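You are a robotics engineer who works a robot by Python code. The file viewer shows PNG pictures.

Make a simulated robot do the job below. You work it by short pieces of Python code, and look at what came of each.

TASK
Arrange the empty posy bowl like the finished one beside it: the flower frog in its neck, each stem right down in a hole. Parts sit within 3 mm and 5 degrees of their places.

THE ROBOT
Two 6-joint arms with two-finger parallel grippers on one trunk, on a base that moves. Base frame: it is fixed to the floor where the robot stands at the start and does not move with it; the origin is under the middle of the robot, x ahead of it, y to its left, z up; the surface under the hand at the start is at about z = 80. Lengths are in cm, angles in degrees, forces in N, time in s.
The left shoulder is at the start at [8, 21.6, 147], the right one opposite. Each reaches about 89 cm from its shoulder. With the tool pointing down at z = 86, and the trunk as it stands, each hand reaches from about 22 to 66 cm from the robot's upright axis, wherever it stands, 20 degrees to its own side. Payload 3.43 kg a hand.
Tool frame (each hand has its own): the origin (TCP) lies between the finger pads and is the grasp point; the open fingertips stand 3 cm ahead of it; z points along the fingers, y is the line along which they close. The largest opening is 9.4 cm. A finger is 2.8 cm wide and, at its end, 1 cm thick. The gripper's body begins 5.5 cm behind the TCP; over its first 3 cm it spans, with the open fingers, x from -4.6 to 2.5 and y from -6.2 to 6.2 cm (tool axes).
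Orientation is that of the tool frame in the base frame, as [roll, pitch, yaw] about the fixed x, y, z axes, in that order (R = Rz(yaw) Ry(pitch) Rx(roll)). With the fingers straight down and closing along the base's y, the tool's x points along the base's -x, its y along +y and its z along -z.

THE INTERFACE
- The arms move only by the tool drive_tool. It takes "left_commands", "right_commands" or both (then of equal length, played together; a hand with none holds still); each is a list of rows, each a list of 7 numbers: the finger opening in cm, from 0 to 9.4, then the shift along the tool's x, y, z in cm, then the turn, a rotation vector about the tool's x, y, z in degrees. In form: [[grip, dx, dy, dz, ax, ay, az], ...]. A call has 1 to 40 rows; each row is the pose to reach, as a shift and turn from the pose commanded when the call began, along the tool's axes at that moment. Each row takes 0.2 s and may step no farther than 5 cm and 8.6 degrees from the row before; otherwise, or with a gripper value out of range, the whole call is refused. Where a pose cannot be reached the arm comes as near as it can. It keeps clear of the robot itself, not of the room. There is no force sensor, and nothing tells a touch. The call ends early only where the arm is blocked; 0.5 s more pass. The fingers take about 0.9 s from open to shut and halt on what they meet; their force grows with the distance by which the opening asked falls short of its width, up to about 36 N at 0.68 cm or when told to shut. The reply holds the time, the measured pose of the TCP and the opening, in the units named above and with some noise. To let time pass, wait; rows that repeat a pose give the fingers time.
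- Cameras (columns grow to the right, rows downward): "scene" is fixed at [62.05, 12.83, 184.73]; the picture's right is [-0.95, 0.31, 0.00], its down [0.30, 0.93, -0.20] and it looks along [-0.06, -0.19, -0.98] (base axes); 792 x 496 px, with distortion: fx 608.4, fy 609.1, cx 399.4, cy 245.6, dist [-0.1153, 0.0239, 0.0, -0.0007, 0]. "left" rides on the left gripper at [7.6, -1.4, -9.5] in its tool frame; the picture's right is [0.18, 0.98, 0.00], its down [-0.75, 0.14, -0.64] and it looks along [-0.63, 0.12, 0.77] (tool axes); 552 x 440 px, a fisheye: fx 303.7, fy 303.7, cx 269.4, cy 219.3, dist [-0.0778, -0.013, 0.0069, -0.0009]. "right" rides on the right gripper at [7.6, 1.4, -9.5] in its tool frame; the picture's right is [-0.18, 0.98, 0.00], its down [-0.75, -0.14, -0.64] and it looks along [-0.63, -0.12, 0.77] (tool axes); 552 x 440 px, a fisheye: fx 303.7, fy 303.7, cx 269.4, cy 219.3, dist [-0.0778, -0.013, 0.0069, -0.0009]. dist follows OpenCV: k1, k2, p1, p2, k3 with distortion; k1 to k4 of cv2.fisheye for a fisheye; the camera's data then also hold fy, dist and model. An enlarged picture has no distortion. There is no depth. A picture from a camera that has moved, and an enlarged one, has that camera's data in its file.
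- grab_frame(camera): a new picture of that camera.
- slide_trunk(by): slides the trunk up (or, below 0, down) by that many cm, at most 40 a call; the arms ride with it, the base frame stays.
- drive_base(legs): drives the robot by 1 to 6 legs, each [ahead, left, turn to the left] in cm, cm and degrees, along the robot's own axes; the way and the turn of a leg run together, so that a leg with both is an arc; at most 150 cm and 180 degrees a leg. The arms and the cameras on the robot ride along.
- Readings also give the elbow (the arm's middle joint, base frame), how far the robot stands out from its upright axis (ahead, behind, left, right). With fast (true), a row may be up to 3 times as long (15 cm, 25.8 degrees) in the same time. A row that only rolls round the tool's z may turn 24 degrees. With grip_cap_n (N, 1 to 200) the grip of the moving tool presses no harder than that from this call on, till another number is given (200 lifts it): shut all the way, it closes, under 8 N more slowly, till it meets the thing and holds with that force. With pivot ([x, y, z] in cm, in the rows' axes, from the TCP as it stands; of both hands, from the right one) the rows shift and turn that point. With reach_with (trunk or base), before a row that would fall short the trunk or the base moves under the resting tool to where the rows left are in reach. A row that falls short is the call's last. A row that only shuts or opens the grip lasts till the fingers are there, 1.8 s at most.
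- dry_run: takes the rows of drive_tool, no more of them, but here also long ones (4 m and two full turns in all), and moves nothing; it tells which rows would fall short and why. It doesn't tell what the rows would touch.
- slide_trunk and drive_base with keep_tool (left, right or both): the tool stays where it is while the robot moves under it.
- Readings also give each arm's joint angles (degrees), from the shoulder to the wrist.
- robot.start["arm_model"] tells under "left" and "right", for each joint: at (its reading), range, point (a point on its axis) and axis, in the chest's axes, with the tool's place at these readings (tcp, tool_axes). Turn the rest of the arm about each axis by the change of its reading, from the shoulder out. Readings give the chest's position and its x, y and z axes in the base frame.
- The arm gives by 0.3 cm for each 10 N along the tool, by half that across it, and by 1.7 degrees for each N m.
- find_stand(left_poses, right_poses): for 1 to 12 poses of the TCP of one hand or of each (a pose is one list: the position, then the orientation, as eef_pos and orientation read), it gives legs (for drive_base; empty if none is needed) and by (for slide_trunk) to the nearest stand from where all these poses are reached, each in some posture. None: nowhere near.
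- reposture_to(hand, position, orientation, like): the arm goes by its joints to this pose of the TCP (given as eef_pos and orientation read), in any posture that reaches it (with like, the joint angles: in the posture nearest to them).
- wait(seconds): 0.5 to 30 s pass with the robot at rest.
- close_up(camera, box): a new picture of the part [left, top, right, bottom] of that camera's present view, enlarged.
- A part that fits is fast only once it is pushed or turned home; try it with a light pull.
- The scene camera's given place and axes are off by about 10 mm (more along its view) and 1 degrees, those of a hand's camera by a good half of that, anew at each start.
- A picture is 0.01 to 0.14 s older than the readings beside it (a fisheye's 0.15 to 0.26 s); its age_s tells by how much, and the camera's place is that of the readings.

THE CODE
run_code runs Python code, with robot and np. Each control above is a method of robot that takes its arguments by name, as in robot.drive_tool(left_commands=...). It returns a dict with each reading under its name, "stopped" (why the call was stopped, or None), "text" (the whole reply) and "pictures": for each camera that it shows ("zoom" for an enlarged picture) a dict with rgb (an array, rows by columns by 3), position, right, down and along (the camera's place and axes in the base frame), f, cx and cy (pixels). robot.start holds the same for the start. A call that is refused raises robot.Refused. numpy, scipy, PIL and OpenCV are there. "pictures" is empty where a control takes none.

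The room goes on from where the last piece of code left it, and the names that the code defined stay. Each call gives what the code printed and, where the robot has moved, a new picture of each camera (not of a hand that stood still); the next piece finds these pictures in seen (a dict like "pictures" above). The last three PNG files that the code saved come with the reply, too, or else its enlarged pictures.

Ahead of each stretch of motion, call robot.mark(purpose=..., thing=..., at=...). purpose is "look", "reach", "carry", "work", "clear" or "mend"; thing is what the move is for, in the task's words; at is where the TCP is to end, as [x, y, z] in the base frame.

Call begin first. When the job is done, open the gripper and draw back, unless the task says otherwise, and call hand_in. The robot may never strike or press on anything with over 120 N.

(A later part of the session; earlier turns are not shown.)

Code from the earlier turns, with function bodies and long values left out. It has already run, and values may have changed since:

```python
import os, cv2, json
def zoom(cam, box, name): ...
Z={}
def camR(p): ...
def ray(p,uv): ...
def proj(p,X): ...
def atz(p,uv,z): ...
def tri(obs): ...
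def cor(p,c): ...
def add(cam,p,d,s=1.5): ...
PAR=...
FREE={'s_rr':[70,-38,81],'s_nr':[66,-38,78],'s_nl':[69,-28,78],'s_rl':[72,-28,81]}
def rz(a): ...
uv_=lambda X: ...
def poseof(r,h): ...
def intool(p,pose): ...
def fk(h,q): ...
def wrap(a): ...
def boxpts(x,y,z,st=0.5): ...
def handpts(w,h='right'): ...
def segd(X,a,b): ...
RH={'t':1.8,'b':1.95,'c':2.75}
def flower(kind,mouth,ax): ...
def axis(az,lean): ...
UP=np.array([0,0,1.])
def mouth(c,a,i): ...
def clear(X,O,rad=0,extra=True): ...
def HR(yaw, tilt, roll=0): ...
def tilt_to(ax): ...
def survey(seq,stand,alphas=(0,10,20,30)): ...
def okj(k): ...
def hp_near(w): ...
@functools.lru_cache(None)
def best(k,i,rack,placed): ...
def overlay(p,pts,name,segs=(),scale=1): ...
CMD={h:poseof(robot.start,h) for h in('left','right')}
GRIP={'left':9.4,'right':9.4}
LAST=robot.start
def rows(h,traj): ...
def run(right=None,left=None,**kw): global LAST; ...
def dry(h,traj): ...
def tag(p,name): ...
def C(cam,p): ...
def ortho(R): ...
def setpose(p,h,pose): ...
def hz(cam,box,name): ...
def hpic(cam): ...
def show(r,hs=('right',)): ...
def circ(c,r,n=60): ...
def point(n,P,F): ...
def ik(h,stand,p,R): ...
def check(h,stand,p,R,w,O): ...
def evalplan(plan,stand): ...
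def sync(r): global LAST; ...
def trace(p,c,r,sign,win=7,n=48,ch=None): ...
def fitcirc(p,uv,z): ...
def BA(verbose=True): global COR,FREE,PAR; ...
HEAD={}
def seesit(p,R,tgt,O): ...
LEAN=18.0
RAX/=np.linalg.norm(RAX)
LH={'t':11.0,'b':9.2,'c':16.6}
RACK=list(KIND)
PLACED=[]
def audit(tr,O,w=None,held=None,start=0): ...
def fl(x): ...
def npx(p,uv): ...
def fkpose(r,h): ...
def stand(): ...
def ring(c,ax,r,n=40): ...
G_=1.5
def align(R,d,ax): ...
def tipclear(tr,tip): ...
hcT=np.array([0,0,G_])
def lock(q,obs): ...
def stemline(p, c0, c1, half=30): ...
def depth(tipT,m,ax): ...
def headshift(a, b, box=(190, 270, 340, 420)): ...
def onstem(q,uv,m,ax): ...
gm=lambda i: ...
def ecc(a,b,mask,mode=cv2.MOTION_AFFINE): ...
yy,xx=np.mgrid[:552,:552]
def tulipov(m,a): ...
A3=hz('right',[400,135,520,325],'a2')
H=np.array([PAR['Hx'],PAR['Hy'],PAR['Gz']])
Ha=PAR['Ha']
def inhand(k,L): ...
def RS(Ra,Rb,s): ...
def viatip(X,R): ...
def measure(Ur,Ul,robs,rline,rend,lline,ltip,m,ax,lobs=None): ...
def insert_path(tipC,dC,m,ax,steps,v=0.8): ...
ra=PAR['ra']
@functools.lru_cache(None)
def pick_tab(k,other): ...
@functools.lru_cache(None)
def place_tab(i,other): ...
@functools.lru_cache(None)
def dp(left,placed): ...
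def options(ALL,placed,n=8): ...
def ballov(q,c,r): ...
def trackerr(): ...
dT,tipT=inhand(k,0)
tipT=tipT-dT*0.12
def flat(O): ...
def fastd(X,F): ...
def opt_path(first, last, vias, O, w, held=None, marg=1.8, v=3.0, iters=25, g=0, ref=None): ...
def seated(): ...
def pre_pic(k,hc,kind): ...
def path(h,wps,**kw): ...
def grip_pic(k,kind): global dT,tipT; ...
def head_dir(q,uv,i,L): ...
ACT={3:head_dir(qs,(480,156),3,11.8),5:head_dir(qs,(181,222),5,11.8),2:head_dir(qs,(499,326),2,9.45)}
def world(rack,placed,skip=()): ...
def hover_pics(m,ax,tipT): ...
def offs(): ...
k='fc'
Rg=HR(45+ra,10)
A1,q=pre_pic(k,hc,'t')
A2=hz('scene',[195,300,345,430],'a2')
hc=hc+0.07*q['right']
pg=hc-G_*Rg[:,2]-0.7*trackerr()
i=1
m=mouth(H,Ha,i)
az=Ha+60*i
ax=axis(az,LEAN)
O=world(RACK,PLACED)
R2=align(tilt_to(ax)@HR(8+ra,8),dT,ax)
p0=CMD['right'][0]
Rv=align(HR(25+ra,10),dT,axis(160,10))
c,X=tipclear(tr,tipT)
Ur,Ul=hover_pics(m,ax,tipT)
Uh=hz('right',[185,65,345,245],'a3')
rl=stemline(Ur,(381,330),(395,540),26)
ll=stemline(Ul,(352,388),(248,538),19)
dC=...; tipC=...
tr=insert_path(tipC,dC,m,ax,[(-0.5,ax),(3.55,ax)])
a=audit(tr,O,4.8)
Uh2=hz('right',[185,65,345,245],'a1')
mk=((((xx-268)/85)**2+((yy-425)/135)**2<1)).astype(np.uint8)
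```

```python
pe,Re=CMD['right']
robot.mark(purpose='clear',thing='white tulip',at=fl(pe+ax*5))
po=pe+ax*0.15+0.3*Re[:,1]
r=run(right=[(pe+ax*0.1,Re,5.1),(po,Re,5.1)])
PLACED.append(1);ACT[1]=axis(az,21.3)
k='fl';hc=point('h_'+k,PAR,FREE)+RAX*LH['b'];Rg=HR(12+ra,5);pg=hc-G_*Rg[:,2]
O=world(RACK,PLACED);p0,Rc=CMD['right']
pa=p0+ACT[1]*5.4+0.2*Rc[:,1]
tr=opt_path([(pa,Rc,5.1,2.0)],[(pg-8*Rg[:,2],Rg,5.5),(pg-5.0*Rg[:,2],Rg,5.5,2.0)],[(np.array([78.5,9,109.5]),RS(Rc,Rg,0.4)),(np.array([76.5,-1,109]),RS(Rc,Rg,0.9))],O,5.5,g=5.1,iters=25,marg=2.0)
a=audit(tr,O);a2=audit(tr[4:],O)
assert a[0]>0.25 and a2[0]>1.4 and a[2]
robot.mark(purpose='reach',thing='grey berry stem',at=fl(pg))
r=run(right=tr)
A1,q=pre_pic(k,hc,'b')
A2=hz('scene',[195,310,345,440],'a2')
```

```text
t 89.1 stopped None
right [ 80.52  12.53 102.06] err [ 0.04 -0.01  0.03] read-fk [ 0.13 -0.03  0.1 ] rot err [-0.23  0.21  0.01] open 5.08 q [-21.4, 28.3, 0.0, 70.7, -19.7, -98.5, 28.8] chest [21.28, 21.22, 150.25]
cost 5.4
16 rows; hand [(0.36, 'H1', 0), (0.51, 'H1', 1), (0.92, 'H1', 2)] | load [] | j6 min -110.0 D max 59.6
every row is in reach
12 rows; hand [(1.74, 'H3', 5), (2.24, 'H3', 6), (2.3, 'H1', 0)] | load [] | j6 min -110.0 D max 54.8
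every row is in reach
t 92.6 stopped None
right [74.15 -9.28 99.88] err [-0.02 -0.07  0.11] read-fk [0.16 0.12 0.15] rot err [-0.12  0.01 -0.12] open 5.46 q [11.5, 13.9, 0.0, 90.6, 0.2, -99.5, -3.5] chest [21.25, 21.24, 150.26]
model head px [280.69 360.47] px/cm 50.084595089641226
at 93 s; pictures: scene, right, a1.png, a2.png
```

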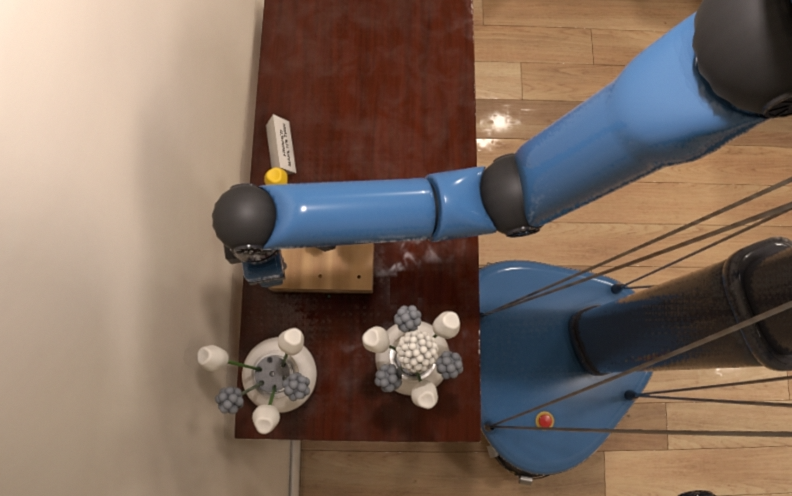

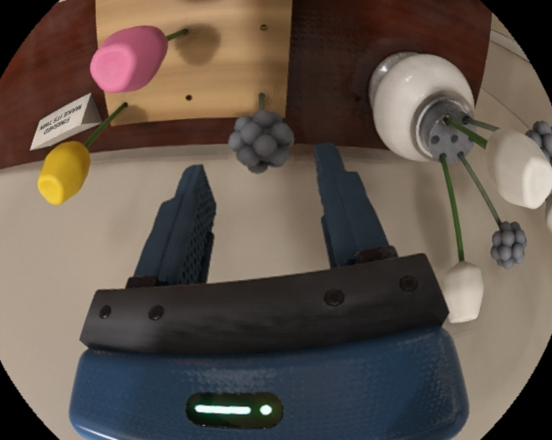

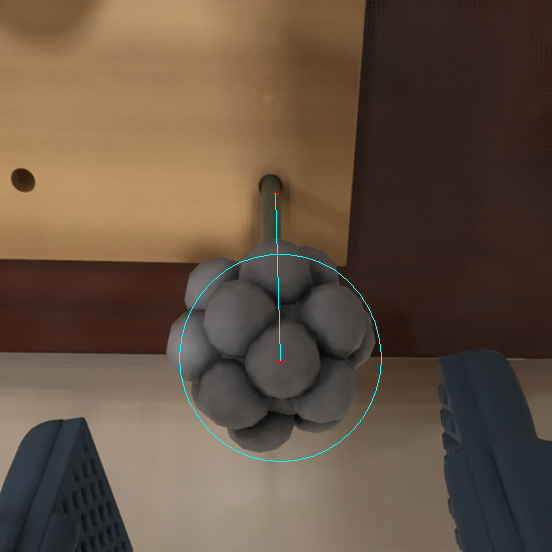

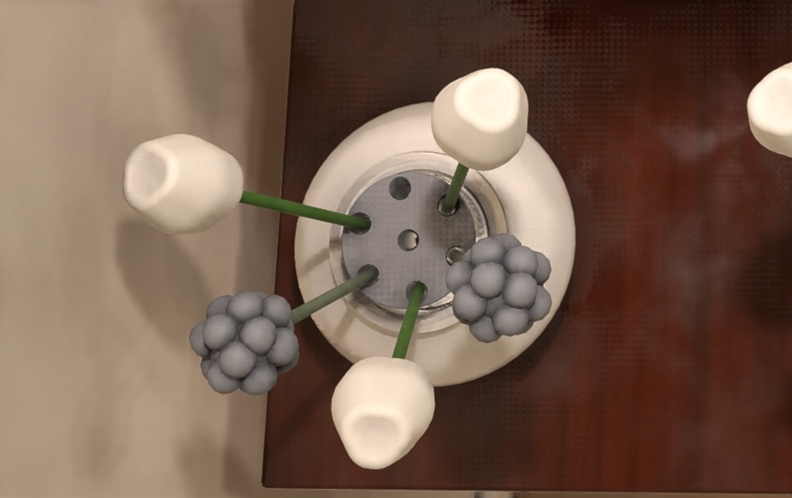

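```python
ACT[1]=head_dir(C('scene',A2),(383,413),1,11.8)
SIDE1=hz('right',[405,85,552,330],'a2');SIDE1full=hpic('right')
hc=hc-0.2*q['right']-0.25*q['down'];pg=hc-G_*Rg[:,2]-0.7*trackerr()
RACK.remove(k)
tr=path('right',[(pg,Rg,GRIP['right'])],v=1.5)
a=audit(tr,world(RACK,PLACED),5.5);assert a[0]>0.7 and a[2]
r=run(right=tr+[(pg,Rg,0.0)],grip_cap_n=10)
A4=grip_pic(k,'b')
i=4;m=mouth(H,Ha,i);az=Ha+60*i;ax=axis(az,LEAN);O=world(RACK,PLACED)
for y in(-5,5,15,25,35):
    o=[]
    for dep in(-1.1,3.3):
        R=align(tilt_to(ax)@HR(y+ra,3),dT,ax);p=viatip(m-ax*dep,R);c,kk=check('right',stand(),p,R,5.6 if dep>0 else 3.8,O);o.append((round(float(c[0]),1),c[1],round(kk['j6']),round(kk['D']),round(float(seesit(p,R,m,O)),1)))
    print(y,o)
```

```text
1 lean 21.3 az 86.0 off nominal 3.4
6 rows; hand [(2.08, 'r_nc', 5), (2.26, 'r_nc', 4), (2.71, 'r_nc', 3)] | load [] | j6 min -99.0 D max 56.6
every row is in reach
t 95.7 stopped None
right [74.46 -9.35 94.71] err [0.09 0.01 0.18] read-fk [-0.08  0.09  0.08] rot err [-0.14 -0.09 -0.05] open 3.84 q [11.5, 13.9, 0.0, 81.3, 0.2, -90.1, -3.6] chest [21.23, 21.25, 150.26]
mouth distance 9.17789505036201
[ 0.03 -0.    1.  ] [ 0.39 -0.05 14.15]
-5 [(2.1, 'H5', -105, 56, 0.5), (1.5, 'H5', -97, 58, -0.3)]
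5 [(2.5, 'H5', -104, 56, 0.5), (2.1, 'H5', -97, 58, -0.2)]
15 [(2.4, 'H3', -104, 56, 0.8), (2.0, 'H3', -97, 58, 0.3)]
25 [(2.0, 'H3', -104, 56, 1.3), (1.5, 'H3', -97, 58, 1.0)]
35 [(1.6, 'H3', -104, 56, 1.9), (0.8, 'H3', -97, 58, 1.7)]
at 96 s; pictures: scene, right, a2.png, a1.png
```

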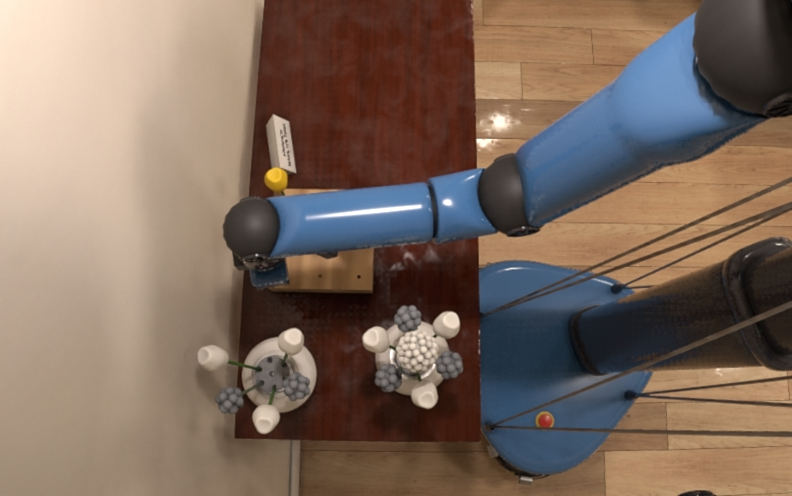

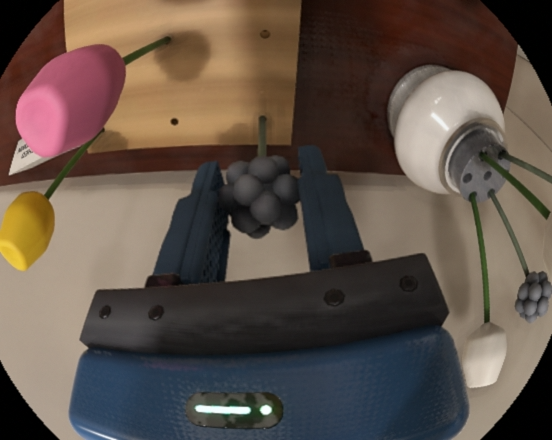

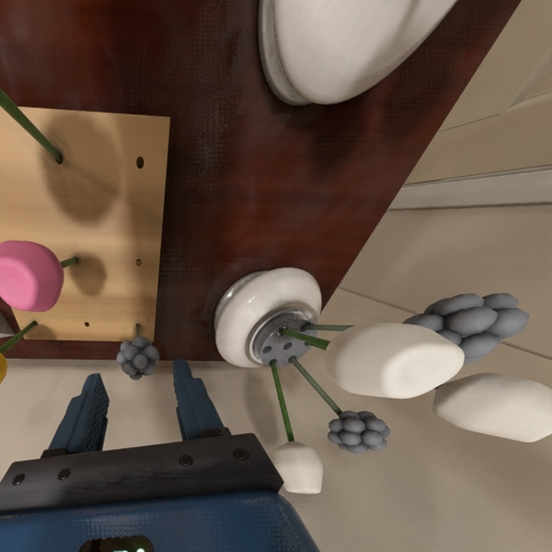

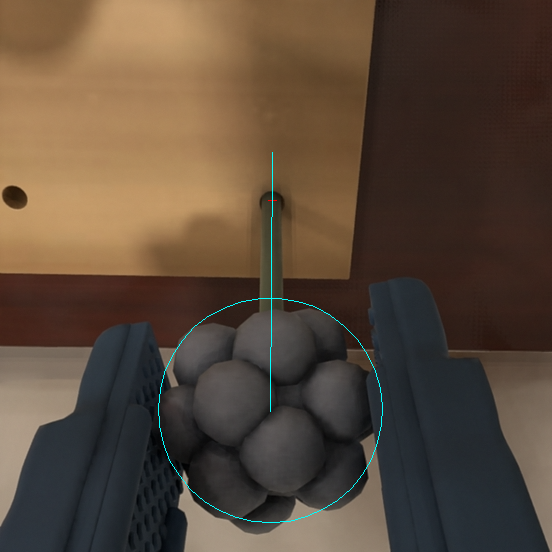

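```python
R2=align(tilt_to(ax)@HR(20+ra,3),dT,ax);p0=CMD['right'][0]
Ra=RS(Rg,R2,0.5);Rb=RS(Rg,R2,0.85)
tr=opt_path([(p0+UP*5.4,Rg,0,1.8)],[(viatip(m+ax*2.6,R2),R2,0),(viatip(m+ax*1.1,R2),R2,0,1.2)],
  [(viatip([76.5,-5.5,90],Ra),Ra),(viatip([78.5,-0.5,92.3],Rb),Rb)],O,3.84,(hcT,tipT,1.95),ref=tipT,marg=2.0)
a=audit(tr,O,3.84,(hcT,tipT,1.95));c,X=tipclear(tr,tipT);print(c);print(np.c_[X,[p for p,R,g in tr]])
assert a[0]>1.0 and a[1]>1.4 and a[2] and c>0.8
robot.mark(purpose='carry',thing='grey berry stem',at=fl(viatip(m-ax*3.3,R2)))
r=run(right=tr)
Ur,Ul=hover_pics(m,ax,tipT);Uh=hz('right',[185,65,345,245],'a3')
```

```text
cost 1.4
11 rows; hand [(2.21, 'H3', 10), (2.29, 'H3', 9), (2.31, 'r_nc', 0)] | load [(1.99, 'H3', 10), (2.09, 'H3', 9), (2.44, 'H3', 8)] | j6 min -107.0 D max 56.3
every row is in reach
1.05
[[ 75.21  -9.52  80.85  74.38  -9.36  94.98]
 [ 75.21  -9.52  82.02  74.38  -9.36  96.15]
 [ 75.21  -9.52  83.64  74.38  -9.36  97.78]
 [ 75.37  -9.11  85.27  74.53  -9.1   99.41]
 [ 75.98  -7.46  86.94  75.14  -8.04 101.06]
 [ 76.99  -4.71  88.68  76.17  -6.29 102.72]
 [ 78.04  -1.77  90.37  77.28  -4.4  104.26]
 [ 79.06   1.15  91.64  78.39  -2.48 105.31]
 [ 79.69   3.06  91.82  79.1   -1.16 105.32]
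 [ 79.85   3.65  91.33  79.28  -0.7  104.8 ]
 [ 79.86   3.74  91.05  79.29  -0.61 104.51]]
t 98.2 stopped None
right [ 79.31  -0.59 104.6 ] err [0.02 0.02 0.09] read-fk [ 0.08  0.16 -0.05] rot err [-0.17  0.14  0.03] open 3.84 q [7.8, 23.2, 0.0, 83.7, 18.9, -104.7, -2.5] chest [21.24, 21.24, 150.25]
right holes {0: (404, 397), 1: (479, 248), 2: (408, 110), 3: (251, 133), 4: (180, 298), 5: (262, 423), 'c': (332, 273)} tip [179.   328.77] stem 2cm [178.55 388.17]
left holes {0: (361, 362), 1: (382, 319), 2: (303, 252), 3: (198, 230), 4: (182, 278), 5: (265, 343), 'c': (284, 299)} tip [117.29 301.56] stem 2cm [ -1.54 345.73]
at 98 s; pictures: scene, right, a1.png, a2.png, a3.png
```

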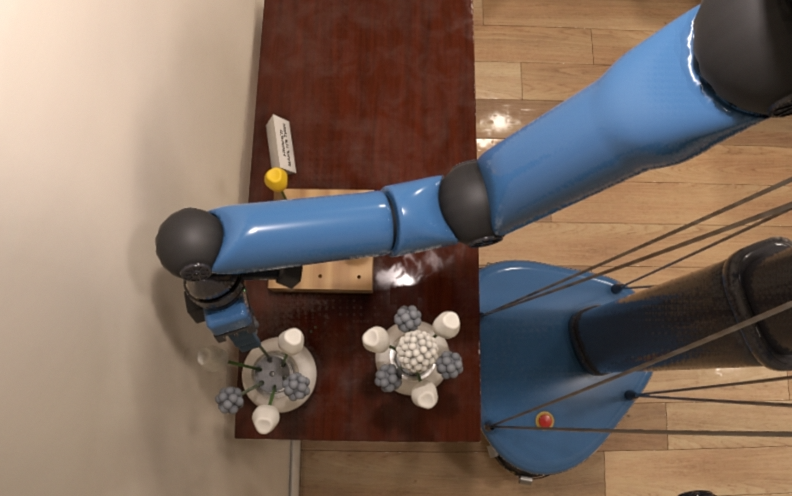

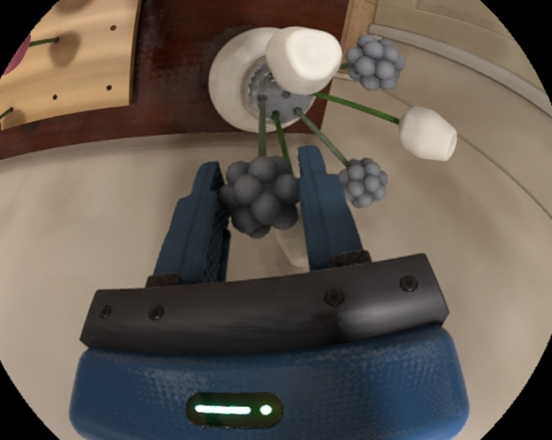

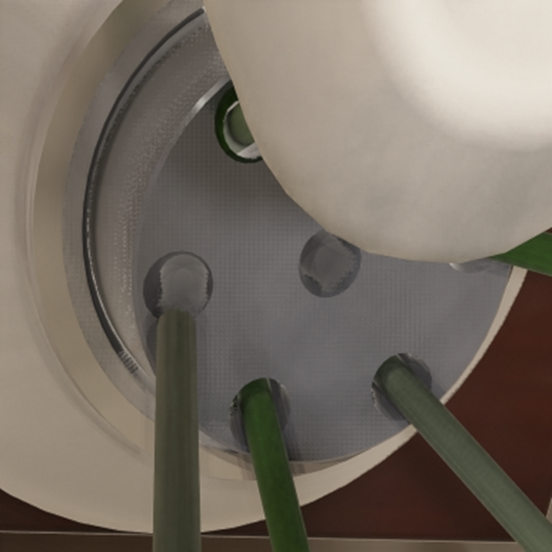

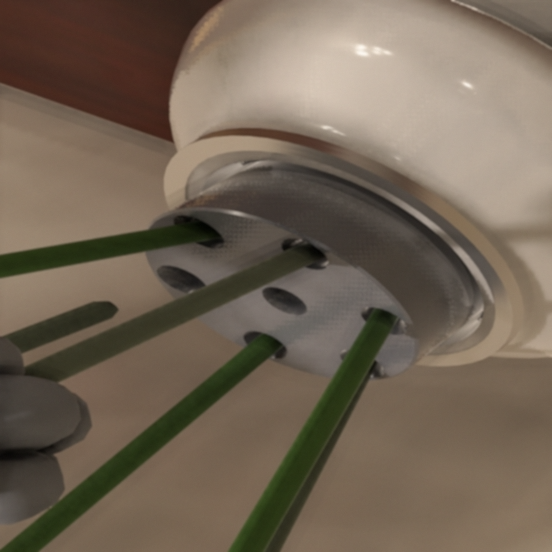

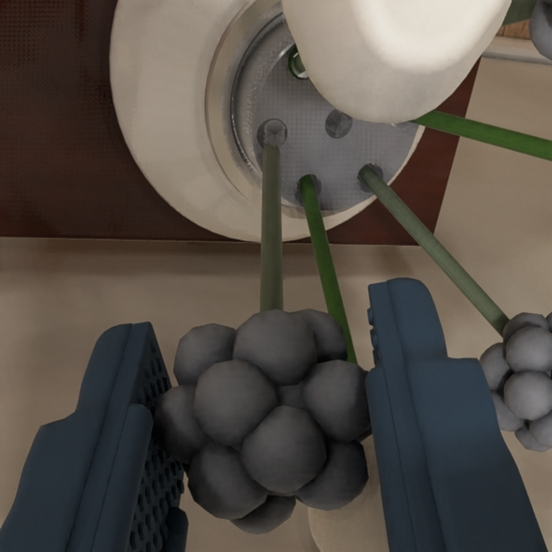

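```python
rl=stemline(Ur,(176,345),(177,520),32);ll=stemline(Ul,(88,315),(28,339),17);print(rl,ll)
tipC,dC=measure(Ur,Ul,{4:(178,287),'c':(330,263),0:(402,386),5:(260,412)},rl[:2],(176,311),ll[:2],(116,306),m,ax,{'c':(284,301),4:(181,280)})
assert offs()<0.35
E0=trackerr()
tr=insert_path(tipC,dC,m,ax,[(-0.5,ax),(3.55,ax)])
a=audit(tr,O,5.6);assert a[0]>0.8 and a[2]
r=run(right=tr);seated()
Uh2=hz('right',[185,65,345,245],'a1');Ul2=hz('left',[0,180,50,235],'a2')
mk=((((xx-268)/95)**2+((yy-420)/110)**2<1)).astype(np.uint8);print(ecc(Uh,Uh2,mk,cv2.MOTION_TRANSLATION))
```

```text
(array([175.8, 345. ]), array([176.4, 520. ]), np.float64(42.5)) (array([ 87.99, 314.98]), array([ 27.71, 338.24]), np.float64(21.75))
lock [ -1.85 -10.9 ] spread [0.21 0.62]
lock [-0.11  1.71] spread [0.57 0.14]
res [-0.1  0.  -0.4  0.2 -0.1 -0.5  0.2 -0.2  0.1  0. ]
tip [79.89  3.68 91.15] vs model [ 0.04 -0.03  0.02] gap 1.22 lateral [ 0.03 -0.02 -0.01] dir [-0.04 -0.3   0.95] lean 17.6 off axis 0.4 L 12.63
9 rows; hand [(1.74, 'H3', 7), (1.74, 'H3', 8), (1.76, 'H3', 6)] | load [] | j6 min -104.0 D max 58.0
every row is in reach
t 100.3 stopped None
right [ 79.56   0.69 100.3 ] err [ 0.13 -0.09  0.35] read-fk [-0.03 -0.03  0.23] rot err [-0.12 -0.22 -0.1 ] open 3.84 q [6.5, 22.3, 0.0, 77.2, 18.9, -96.9, -3.6] chest [21.14, 21.29, 150.28]
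depth by arm 3.19 give 0.36
(0.9861255925919623, array([[ 1.  ,  0.  , -0.44],
       [ 0.  ,  1.  ,  0.03]], dtype=float32))
at 100 s; pictures: scene, right, a1.png, a2.png
```

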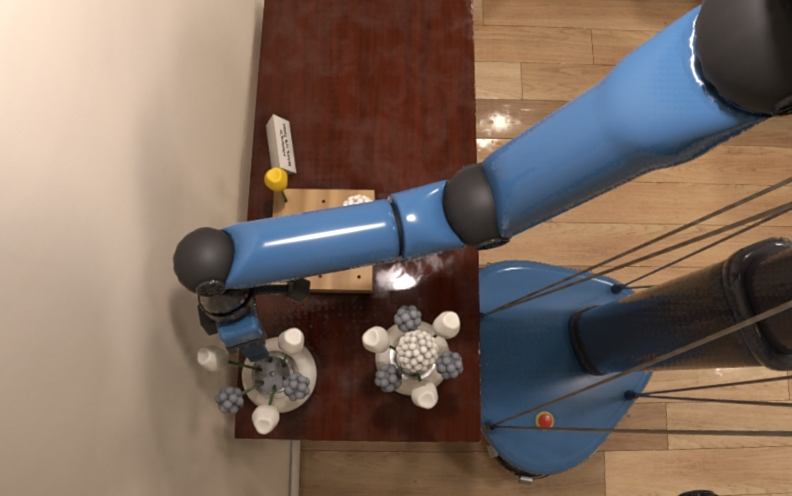

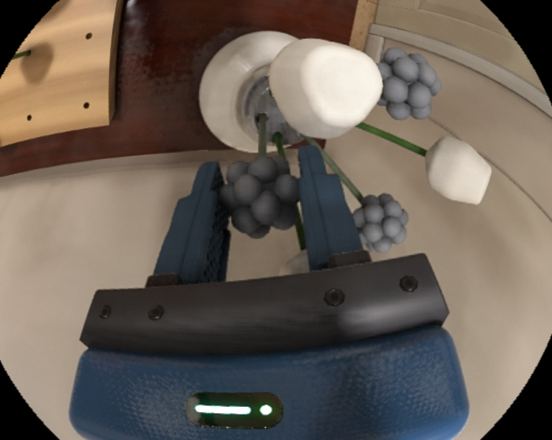

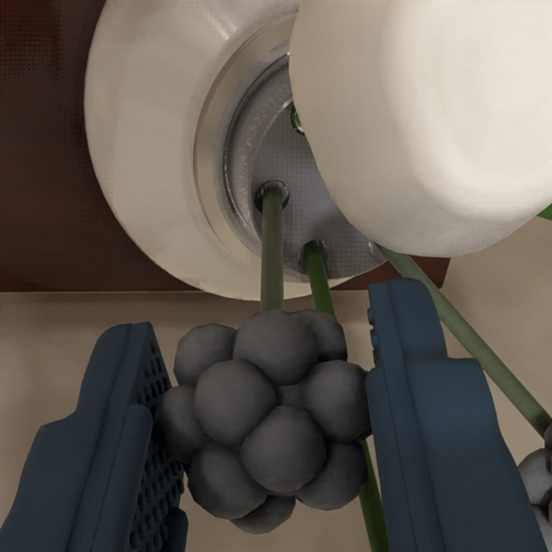

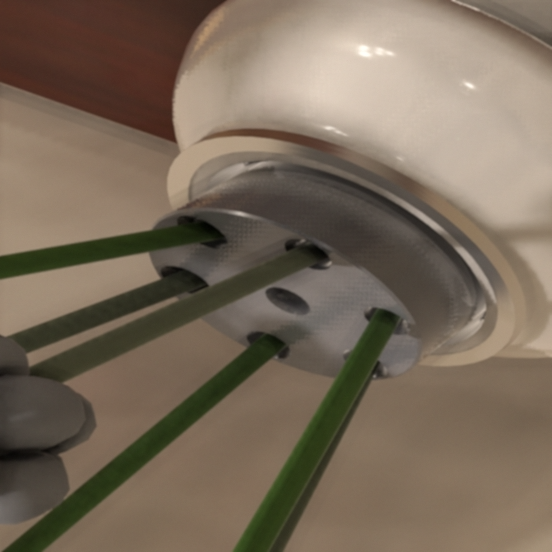

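```python
pe,Re=CMD['right']
robot.mark(purpose='clear',thing='grey berry stem',at=fl(pe+ax*5))
po=pe+ax*0.15-0.25*Re[:,1]
r=run(right=[(pe+ax*0.1,Re,5.6),(po,Re,5.6)])
PLACED.append(4);ACT[4]=axis(az,21.3)
k='nc';hc=point('h_'+k,PAR,FREE)+RAX*LH['c'];print(hc,HEAD[k]);Rg=HR(20+ra,21);pg=hc-G_*Rg[:,2]
O=world(RACK,PLACED);p0,Rc=CMD['right']
pa=p0+ACT[4]*4.6-0.15*Rc[:,1]
tr=opt_path([(pa,Rc,5.6,2.0)],[(pg-7.5*Rg[:,2],Rg,7.3),(pg-5.5*Rg[:,2],Rg,7.3,2.0)],[(np.array([73,-5,108.5]),RS(Rc,Rg,0.4)),(np.array([63,-9.5,109.5]),RS(Rc,Rg,0.85))],O,7.0,g=6.5,iters=25,marg=2.0)
a=audit(tr,O);a2=audit(tr[4:],O);print(np.array([[*p,g] for p,R,g in tr]))
assert a[0]>0.25 and a2[0]>1.2 and a[2]
robot.mark(purpose='reach',thing='white ball flower',at=fl(pg))
r=run(right=tr)
A1,q=pre_pic(k,hc,'c')
A2=hz('scene',[195,310,345,440],'a2')
```

```text
t 101.5 stopped None
right [ 79.52   0.49 100.15] err [0.09 0.   0.14] read-fk [-0.05  0.11 -0.05] rot err [ 0.11  0.15 -0.05] open 5.59 q [6.8, 22.5, 0.0, 76.6, 19.1, -97.0, -3.9] chest [21.26, 21.27, 150.18]
[ 59.77 -10.88 100.64] [ 59.76 -10.77 100.55]
cost 5.2
15 rows; hand [(0.66, 'H4', 0), (0.76, 'H4', 1), (1.25, 'H4', 2)] | load [] | j6 min -109.0 D max 57.7
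every row is in reach
11 rows; hand [(2.38, 'r_nc', 6), (2.67, 'r_nc', 10), (2.94, 'r_nc', 7)] | load [] | j6 min -109.0 D max 52.0
every row is in reach
[[ 79.41   0.29 100.5    5.6 ]
 [ 79.35  -0.25 101.75   5.6 ]
 [ 79.14  -1.13 103.44   5.6 ]
 [ 78.41  -2.61 104.93   5.6 ]
 [ 77.16  -4.65 106.23   6.18]
 [ 75.35  -6.27 107.15   6.18]
 [ 72.9   -7.21 107.61   6.18]
 [ 70.14  -7.83 107.85   6.18]
 [ 67.39  -8.45 108.09   6.53]
 [ 64.64  -9.07 108.33   6.53]
 [ 61.88  -9.69 108.57   6.53]
 [ 59.15 -10.31 108.8    7.3 ]
 [ 57.44 -10.74 108.43   7.3 ]
 [ 57.07 -10.89 107.66   7.3 ]
 [ 57.26 -10.89 107.17   7.3 ]]
t 105.0 stopped None
right [ 57.32 -10.99 107.32] err [ 0.06 -0.1   0.14] read-fk [ 0.02 -0.06  0.08] rot err [-0.01  0.25  0.02] open 7.29 q [27.4, -15.6, 0.0, 134.6, 9.6, -100.3, -24.3] chest [21.28, 21.27, 150.19]
model head px [291.78 418.14] px/cm 45.4546077073389
at 105 s; pictures: scene, right, a1.png, a2.png
```

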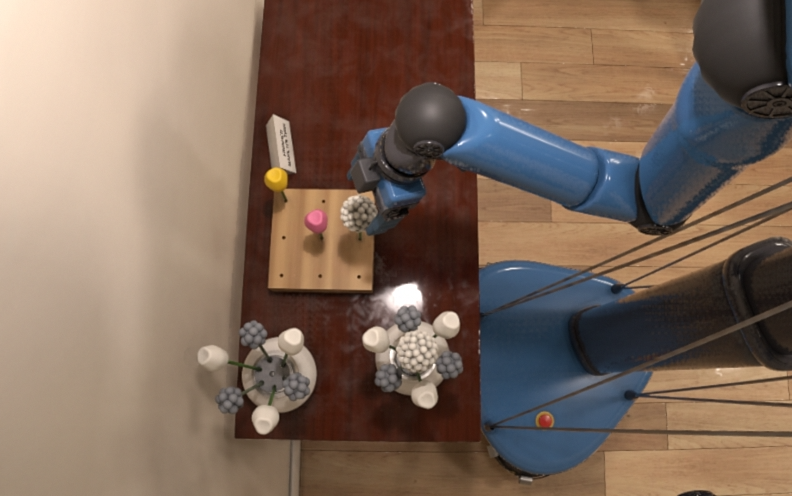

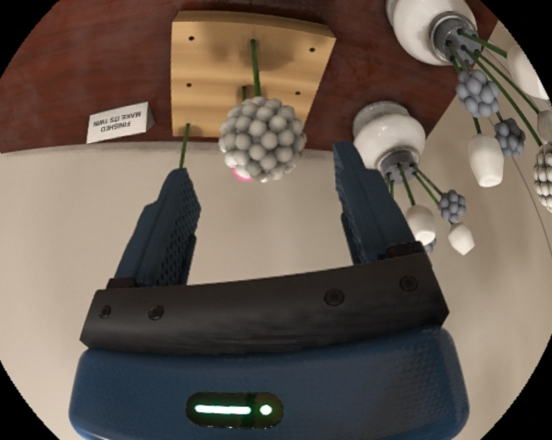

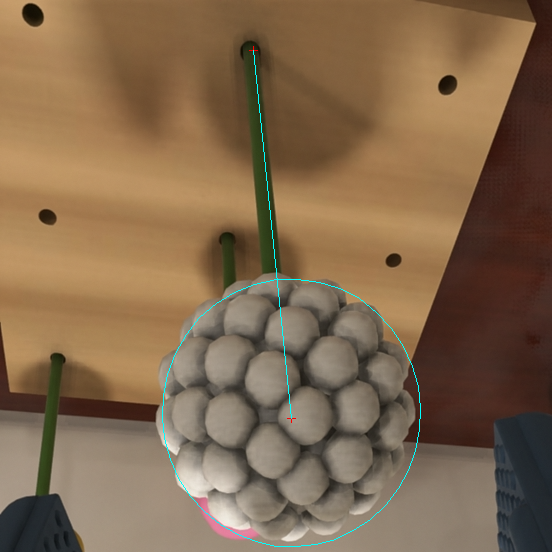

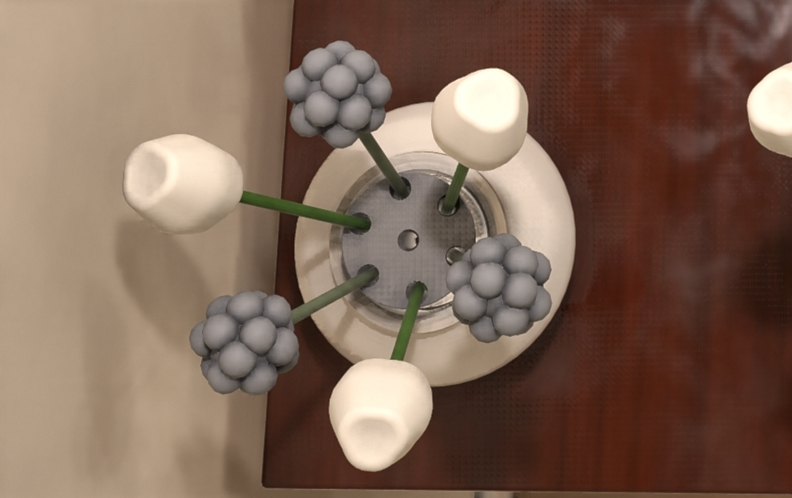

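```python
ACT[4]=head_dir(C('scene',A2),(338,94),4,9.45);ACT[1]=head_dir(C('scene',A2),(381,414),1,11.8)
SIDE2=hz('right',[370,140,485,265],'a2');SIDE3=hz('right',[430,20,552,220],'a3');SIDE2full=hpic('right');SC6=A2
hc=hc-0.13*q['right']-0.08*q['down'];pg=hc-G_*Rg[:,2]-0.7*trackerr()
RACK.remove(k)
tr=path('right',[(pg,Rg,GRIP['right'])],v=1.6)
a=audit(tr,world(RACK,PLACED));assert a[0]>0.7 and a[2]
r=run(right=tr+[(pg,Rg,0.0)],grip_cap_n=10)
dT,tipT=inhand(k,0);tipT=tipT-dT*0.12;print(dT,tipT)
A4=hz('right',[160,30,370,260],'a1');p,R=fkpose(LAST,'right');q=C('right',A4)
overlay(q,[point('h_'+k,PAR,FREE)],'a1',[[p+R@hcT,p+R@tipT]]+ballov(q,p+R@hcT,RH['c']))
i='c';m=H.copy();ax=UP;O=world(RACK,PLACED)
for y in(-20,-10,0,10,20,30,40):
    o=[]
    for dep in(-1.1,3.3):
        R=align(HR(y+ra,19),dT,ax);p=viatip(m-ax*dep,R);c,kk=check('right',stand(),p,R,7.3 if dep>0 else 5.5,O);o.append((round(float(c[0]),1),c[1],round(kk['j6']),round(kk['D']),round(float(seesit(p,R,m,O)),1)))
    print(y,o)
```

```text
4 lean 20.3 az 264.0 off nominal 2.4
1 lean 21.4 az 85.0 off nominal 3.4
6 rows; hand [(4.06, 'r_mc', 5), (4.37, 'r_mc', 4), (5.22, 'r_mc', 3)] | load [] | j6 min -99.0 D max 38.4
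every row is in reach
t 108.5 stopped None
right [ 59.1  -10.93 101.92] err [-0.03 -0.01  0.06] read-fk [-0.03  0.06  0.06] rot err [-0.12 -0.06 -0.06] open 5.29 q [25.4, -16.0, 0.0, 124.7, 8.8, -89.5, -24.1] chest [21.26, 21.28, 150.19]
mouth distance 16.484400504353346
[ 0.31 -0.02  0.95] [ 6.21 -0.34 20.47]
-20 [(6.2, 'H3', -109, 50, 0.2), (2.1, 'H3', -102, 52, -0.3)]
-10 [(6.4, 'H3', -108, 49, 0.1), (2.3, 'H1', -101, 51, -0.4)]
0 [(6.4, 'H1', -107, 49, 0.3), (2.1, 'H1', -100, 51, -0.1)]
10 [(6.4, 'H1', -106, 48, 0.8), (2.1, 'H1', -99, 50, 0.4)]
20 [(6.6, 'H1', -105, 48, 1.3), (2.4, 'H1', -98, 50, 1.1)]
30 [(6.8, 'H1', -105, 48, 1.0), (2.6, 'H1', -98, 50, 0.6)]
40 [(6.8, 'wall', -106, 48, 0.4), (2.7, 'H1', -99, 50, -0.1)]
at 109 s; pictures: scene, right, a2.png, a3.png, a1.png
```

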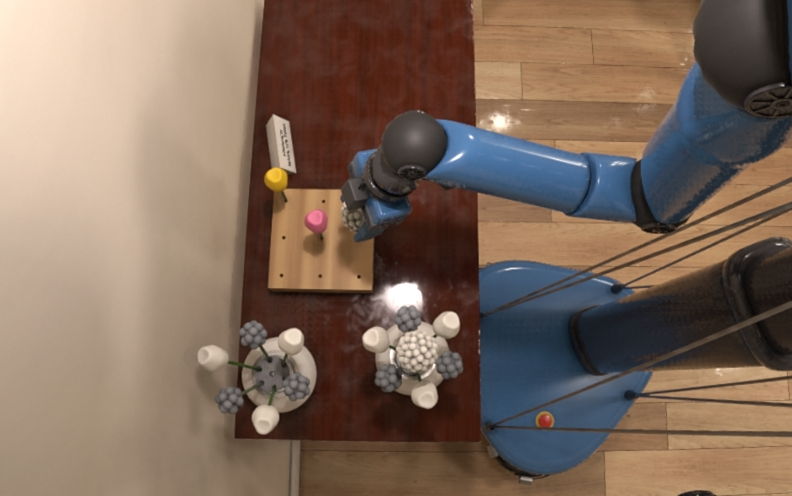

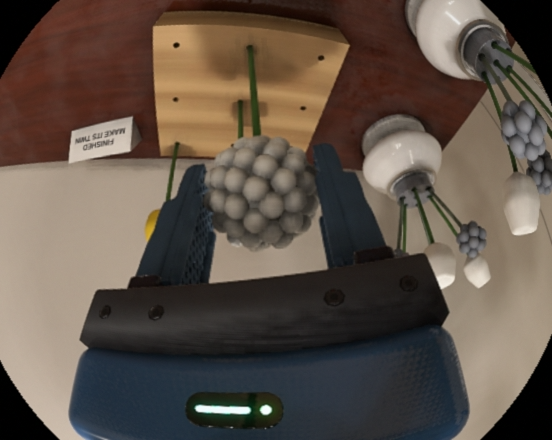

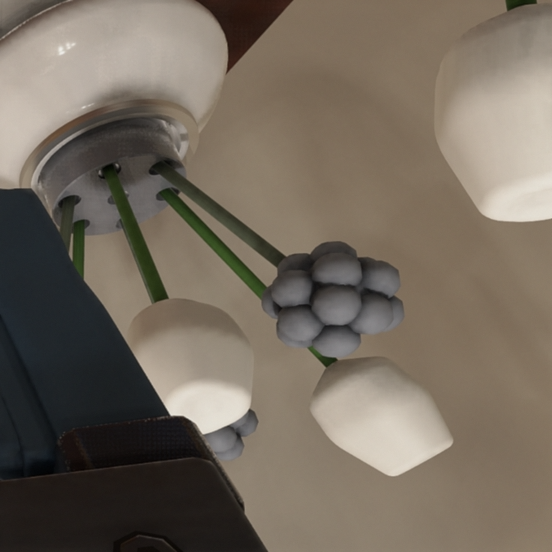

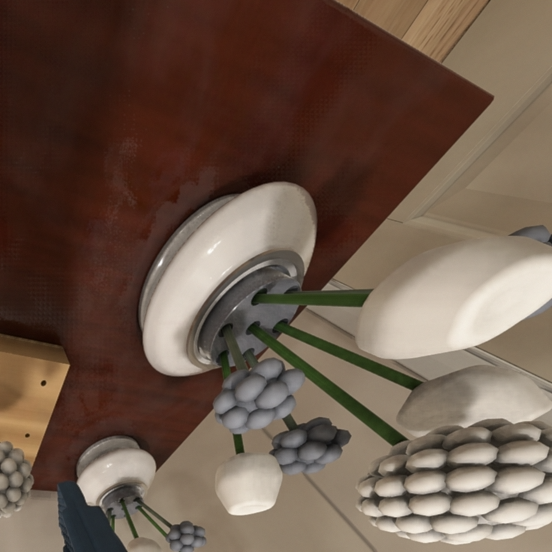

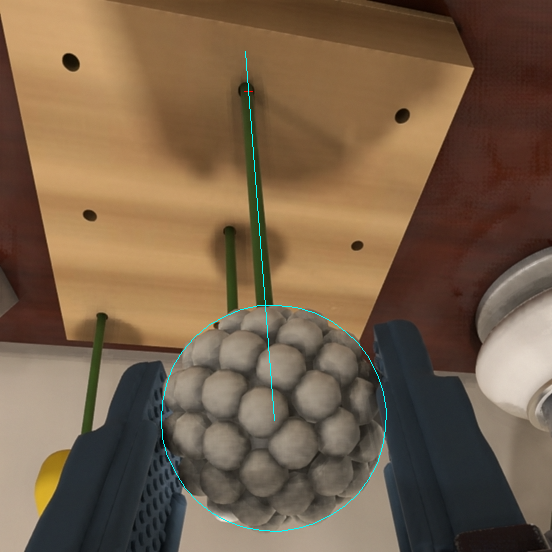

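```python
R2=align(HR(22+ra,19),dT,UP);p0=CMD['right'][0]
Rv=align(R2,dT,axis(190,20));Rw=align(R2,dT,axis(195,8))
tr=opt_path([(p0+UP*5.4,Rg,0,1.8)],[(viatip(m+UP*3.5,R2),R2,0),(viatip(m+UP*1.1,R2),R2,0,1.3)],
  [(viatip([65,-8.5,93],RS(Rg,Rv,0.7)),RS(Rg,Rv,0.7)),(viatip([73,-3,104],Rv),Rv),(viatip([79,4.5,106],Rv),Rv),(viatip([80.6,6.3,100],Rw),Rw)],O,5.3,(hcT,tipT,2.8),ref=tipT,marg=2.1,iters=30)
a=audit(tr,O,5.3,(hcT,tipT,2.8));c,X=tipclear(tr,tipT);print(c);print(np.c_[X,[p for p,R,g in tr],[np.degrees(np.arccos(-(R@dT)[2])) for p,R,g in tr]])
```

```text
cost 6.6
20 rows; hand [(4.2, 'r_mc', 0), (5.06, 'r_mc', 1), (6.44, 'r_mc', 2)] | load [(1.92, 'H4', 12), (1.92, 'H4', 19), (1.97, 'H4', 11)] | j6 min -110.0 D max 48.1
every row is in reach
1.1
[[ 60.67 -11.25  81.01  59.12 -10.92 102.35   3.03]
 [ 60.67 -11.25  82.28  59.12 -10.92 103.62   3.03]
 [ 60.67 -11.25  84.04  59.12 -10.92 105.37   3.03]
 [ 61.17 -10.92  86.03  59.31 -10.66 107.34   3.8 ]
 [ 62.58  -9.96  88.48  59.84  -9.93 109.7    6.09]
 [ 64.6   -8.59  91.26  60.64  -8.86 112.28   9.43]
 [ 66.68  -7.2   93.86  61.75  -7.68 114.68  12.13]
 [ 68.81  -5.8   96.21  63.2   -6.38 116.84  14.05]
 [ 70.97  -4.39  98.45  64.77  -5.04 118.91  15.69]
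 [ 73.13  -2.77 100.28  66.48  -3.5  120.6   16.97]
 [ 75.31  -0.86 101.53  68.39  -1.7  121.76  17.77]
 [ 77.46   1.19 102.43  70.39   0.23 122.6   18.22]
 [ 79.1    3.03 102.3   72.4    2.01 122.6   17.23]
 [ 80.09   4.61 100.92  74.4    3.6  121.52  14.42]
 [ 80.52   5.69  98.8   76.28   4.83 119.75  10.42]
 [ 80.5    6.15  96.34  77.96   5.61 117.58   5.71]
 [ 80.27   6.21  94.06  79.17   6.01 115.42   1.74]
 [ 80.17   6.23  92.39  79.68   6.18 113.78   0.06]
 [ 80.17   6.23  91.46  79.7    6.19 112.85   0.  ]
 [ 80.17   6.23  91.1   79.7    6.19 112.49   0.  ]]
at 109 s; pictures: scene
```

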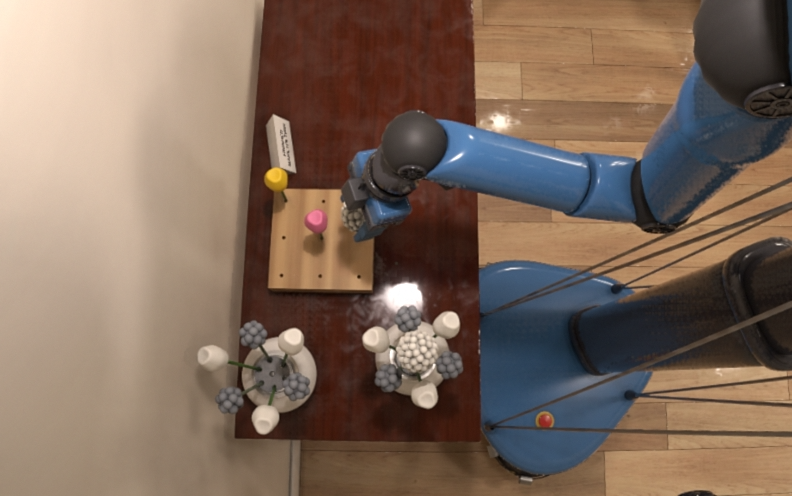

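```python
assert a[0]>1 and a[1]>1.5 and a[2]
robot.mark(purpose='carry',thing='white ball flower',at=fl(viatip(m-ax*3.3,R2)))
r=run(right=tr)
Ur,Ul=hover_pics(m,ax,tipT);Uh=hz('right',[160,30,370,260],'a3')
```

```text
t 112.9 stopped None
right [ 79.73   6.31 112.58] err [0.03 0.12 0.09] read-fk [ 0.15 -0.1   0.06] rot err [-0.21 -0.   -0.09] open 5.29 q [-7.8, 20.3, 0.0, 103.4, -1.1, -105.6, 5.4] chest [21.27, 21.29, 150.19]
right holes {0: (346, 387), 1: (397, 280), 2: (338, 163), 3: (221, 168), 4: (177, 289), 5: (242, 391), 'c': (287, 284)} tip [291.64 313.11] stem 2cm [295.5  362.03]
left holes {0: (361, 362), 1: (382, 319), 2: (303, 252), 3: (198, 230), 4: (182, 278), 5: (265, 343), 'c': (284, 299)} tip [242.06 329.44] stem 2cm [161.06 383.09]
at 113 s; pictures: scene, right, a1.png, a2.png, a3.png
```

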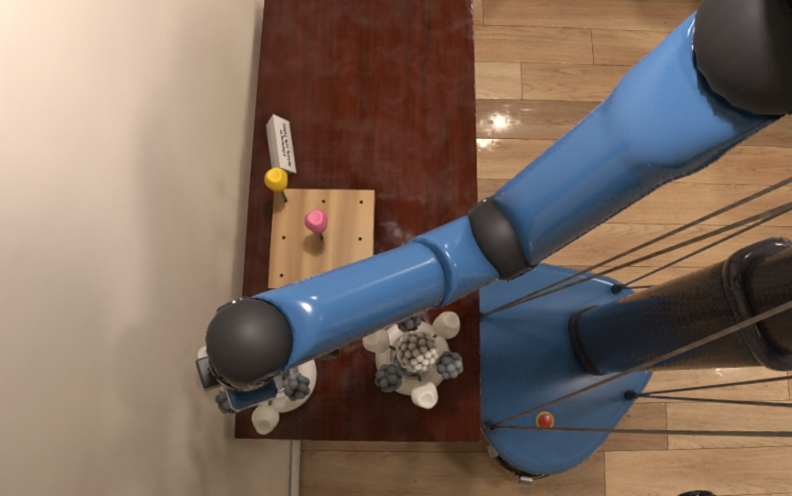

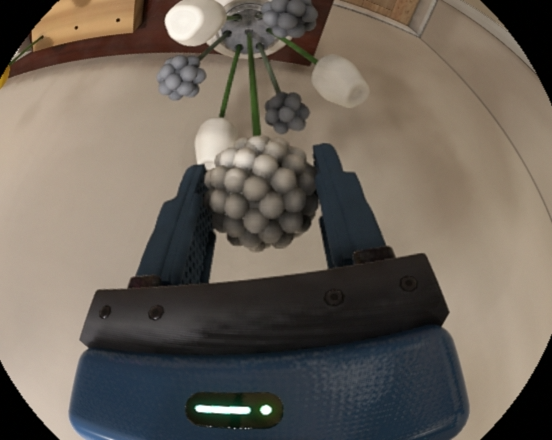

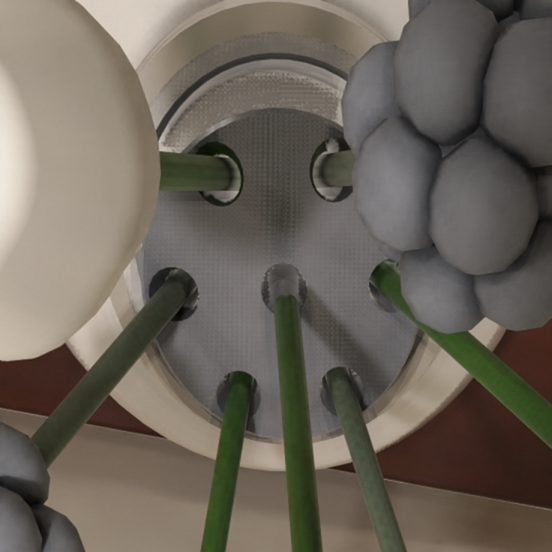

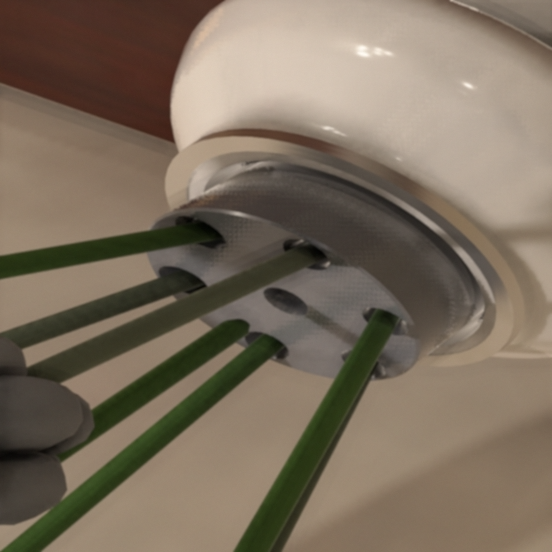

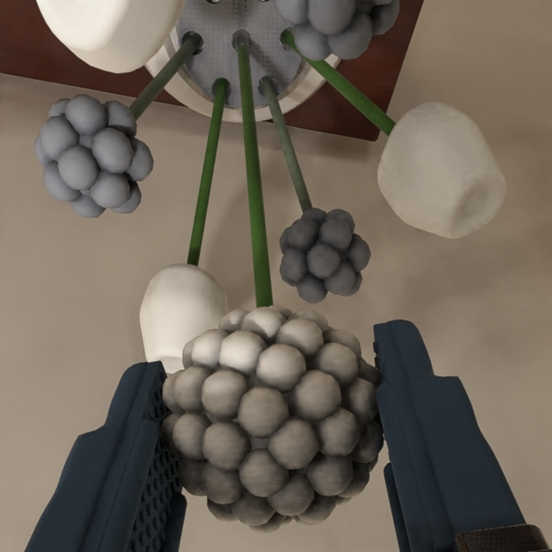

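```python
rl=stemline(Ur,(288,330),(306,540),24);ll=stemline(Ul,(205,349),(110,413),18);print(rl,ll)
tipC,dC=measure(Ur,Ul,{'c':(284,289),3:(218,174),4:(174,294),5:(238,396),0:(342,392)},rl[:2],(286,295),ll[:2],(246,324),m,ax,{'c':(286,301),4:(183,280)})
assert offs()<0.35
E0=trackerr()
tr=insert_path(tipC,dC,m,ax,[(-0.5,ax),(3.7,ax)])
a=audit(tr,O,7.3);assert a[0]>0.8 and a[2]
r=run(right=tr);seated()
Uh2=hz('right',[160,30,370,260],'a1');Ul2=hz('left',[0,180,50,235],'a2')
mk=((((xx-272)/95)**2+((yy-418)/105)**2<1)).astype(np.uint8);print(ecc(Uh,Uh2,mk,cv2.MOTION_TRANSLATION))
X,e=tri([(C('right',A3),(229,416)),(C('scene',Z['fin']),(404,232))]);G=np.array([PAR['Gx'],PAR['Gy'],PAR['Gz']]);print('finished ball',X-G,e)
```

```text
(array([287.5 , 330.04]), array([305.5 , 540.04]), np.float64(26.25)) (array([204.39, 348.11]), array([109.61, 412.42]), np.float64(23.75))
lock [-3.45  5.08] spread [0.43 0.52]
lock [1.89 1.71] spread [0.57 0.14]
res [-0.2  0.1 -0.5  0.1 -0.5 -1.1  0.5 -0.2 -0.   0. ]
tip [80.02  6.26 91.04] vs model [-0.18 -0.01 -0.15] gap 1.04 lateral [-0.14  0.03  0.  ] dir [0.01 0.01 1.  ] lean 0.6 off axis 0.6 L 20.12
9 rows; hand [(2.22, 'H1', 8), (2.38, 'H1', 7), (2.8, 'H1', 6)] | load [] | j6 min -105.0 D max 49.9
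every row is in reach
t 115.1 stopped None
right [ 79.71   6.06 108.23] err [0.05 0.03 0.48] read-fk [-0.1   0.02  0.23] rot err [-0.03 -0.15 -0.1 ] open 5.29 q [-7.3, 17.1, 0.0, 99.6, -0.5, -97.9, 5.3] chest [21.09, 21.34, 150.31]
depth by arm 3.16 give 0.54
(0.9712268271723716, array([[ 1.  ,  0.  ,  0.1 ],
       [ 0.  ,  1.  , -0.17]], dtype=float32))
finished ball [-0.02  0.1  16.9 ] [0.11, 0.11]
at 115 s; pictures: scene, right, a1.png, a2.png
```

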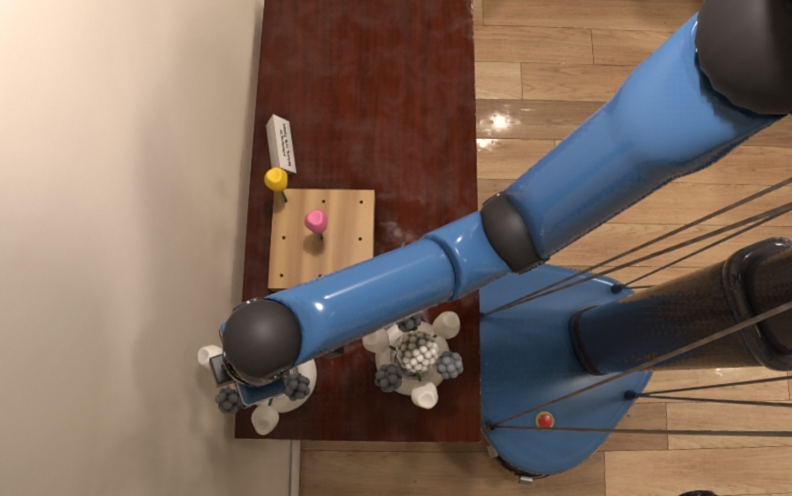

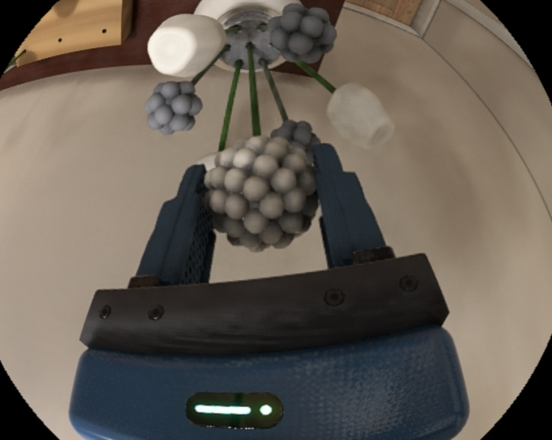

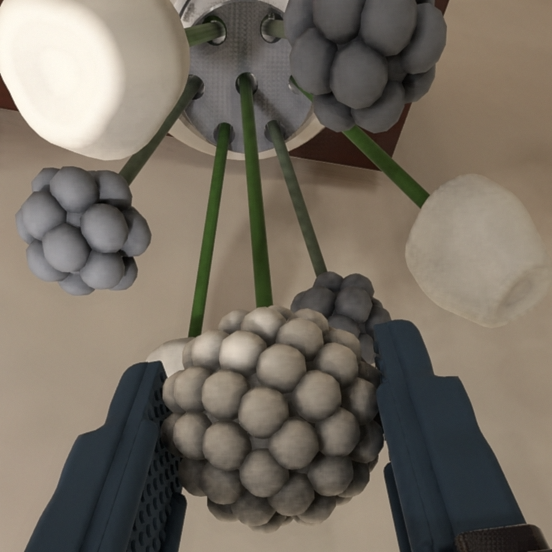

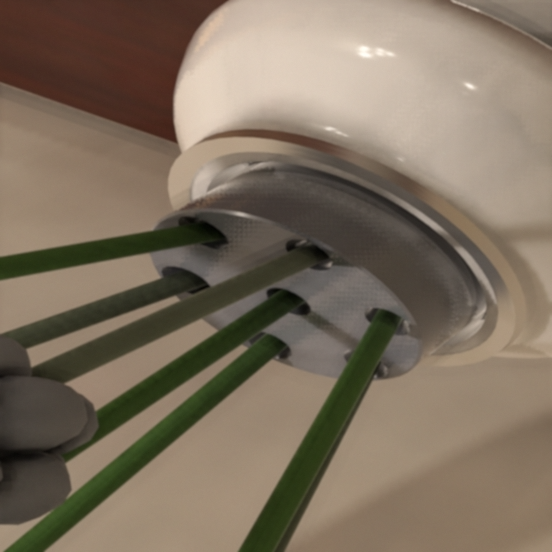

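```python
pe,Re=CMD['right'];pend=np.array([63.0,-10.0,110.0]);Rend=HR(35,30)
robot.mark(purpose='clear',thing='white ball flower',at=fl(pend))
r=run(right=[(pe+ax*0.2,Re,8.2),(pe+ax*0.3,Re,8.2)])
PLACED.append('c');O=world(RACK,PLACED);p0,Rc=CMD['right']
tr=path('right',[(p0-6.5*Rc[:,2],Rc,8.2,2.0),(np.array([71,-1.5,115.0]),RS(Rc,Rend,0.5),8.2),(pend,Rend,8.2)],v=3.0)
a=audit(tr,O);a2=audit(tr[4:],O)
assert a[0]>1.0 and a2[0]>2 and a[2]
r=run(right=tr)
E1=hz('scene',[185,300,345,445],'a1');E2=hz('scene',[345,290,485,425],'a2')
q=C('right',hpic('right'));u=proj(q,H+UP*8);print(u,proj(q,G+UP*8))
E3=hz('right',[float(u[0]-105),float(u[1]-115),float(u[0]+105),float(u[1]+95)],'a3')
```

```text
t 116.2 stopped None
right [ 79.65   6.09 108.09] err [-0.02  0.06  0.04] read-fk [-0.05  0.02  0.07] rot err [ 0.02  0.16 -0.06] open 8.18 q [-7.3, 17.1, 0.0, 99.4, -0.4, -98.0, 5.3] chest [21.23, 21.29, 150.32]
13 rows; hand [(1.21, 'Hc', 0), (1.23, 'Hc', 1), (1.91, 'Hc', 2)] | load [] | j6 min -110.0 D max 49.3
every row is in reach
9 rows; hand [(3.55, 'Hc', 0), (4.49, 'Hc', 1), (6.33, 'Hc', 2)] | load [] | j6 min -110.0 D max 43.5
every row is in reach
t 119.2 stopped None
right [ 63.15 -10.01 110.07] err [ 0.15 -0.01  0.07] read-fk [0.01 0.02 0.11] rot err [ 0.05 -0.09 -0.04] open 8.18 q [31.6, -4.1, 0.0, 126.7, 28.8, -107.3, -54.0] chest [21.26, 21.28, 150.33]
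[312.62 186.31] [462.2  102.91]
at 119 s; pictures: scene, right, a1.png, a2.png, a3.png
```

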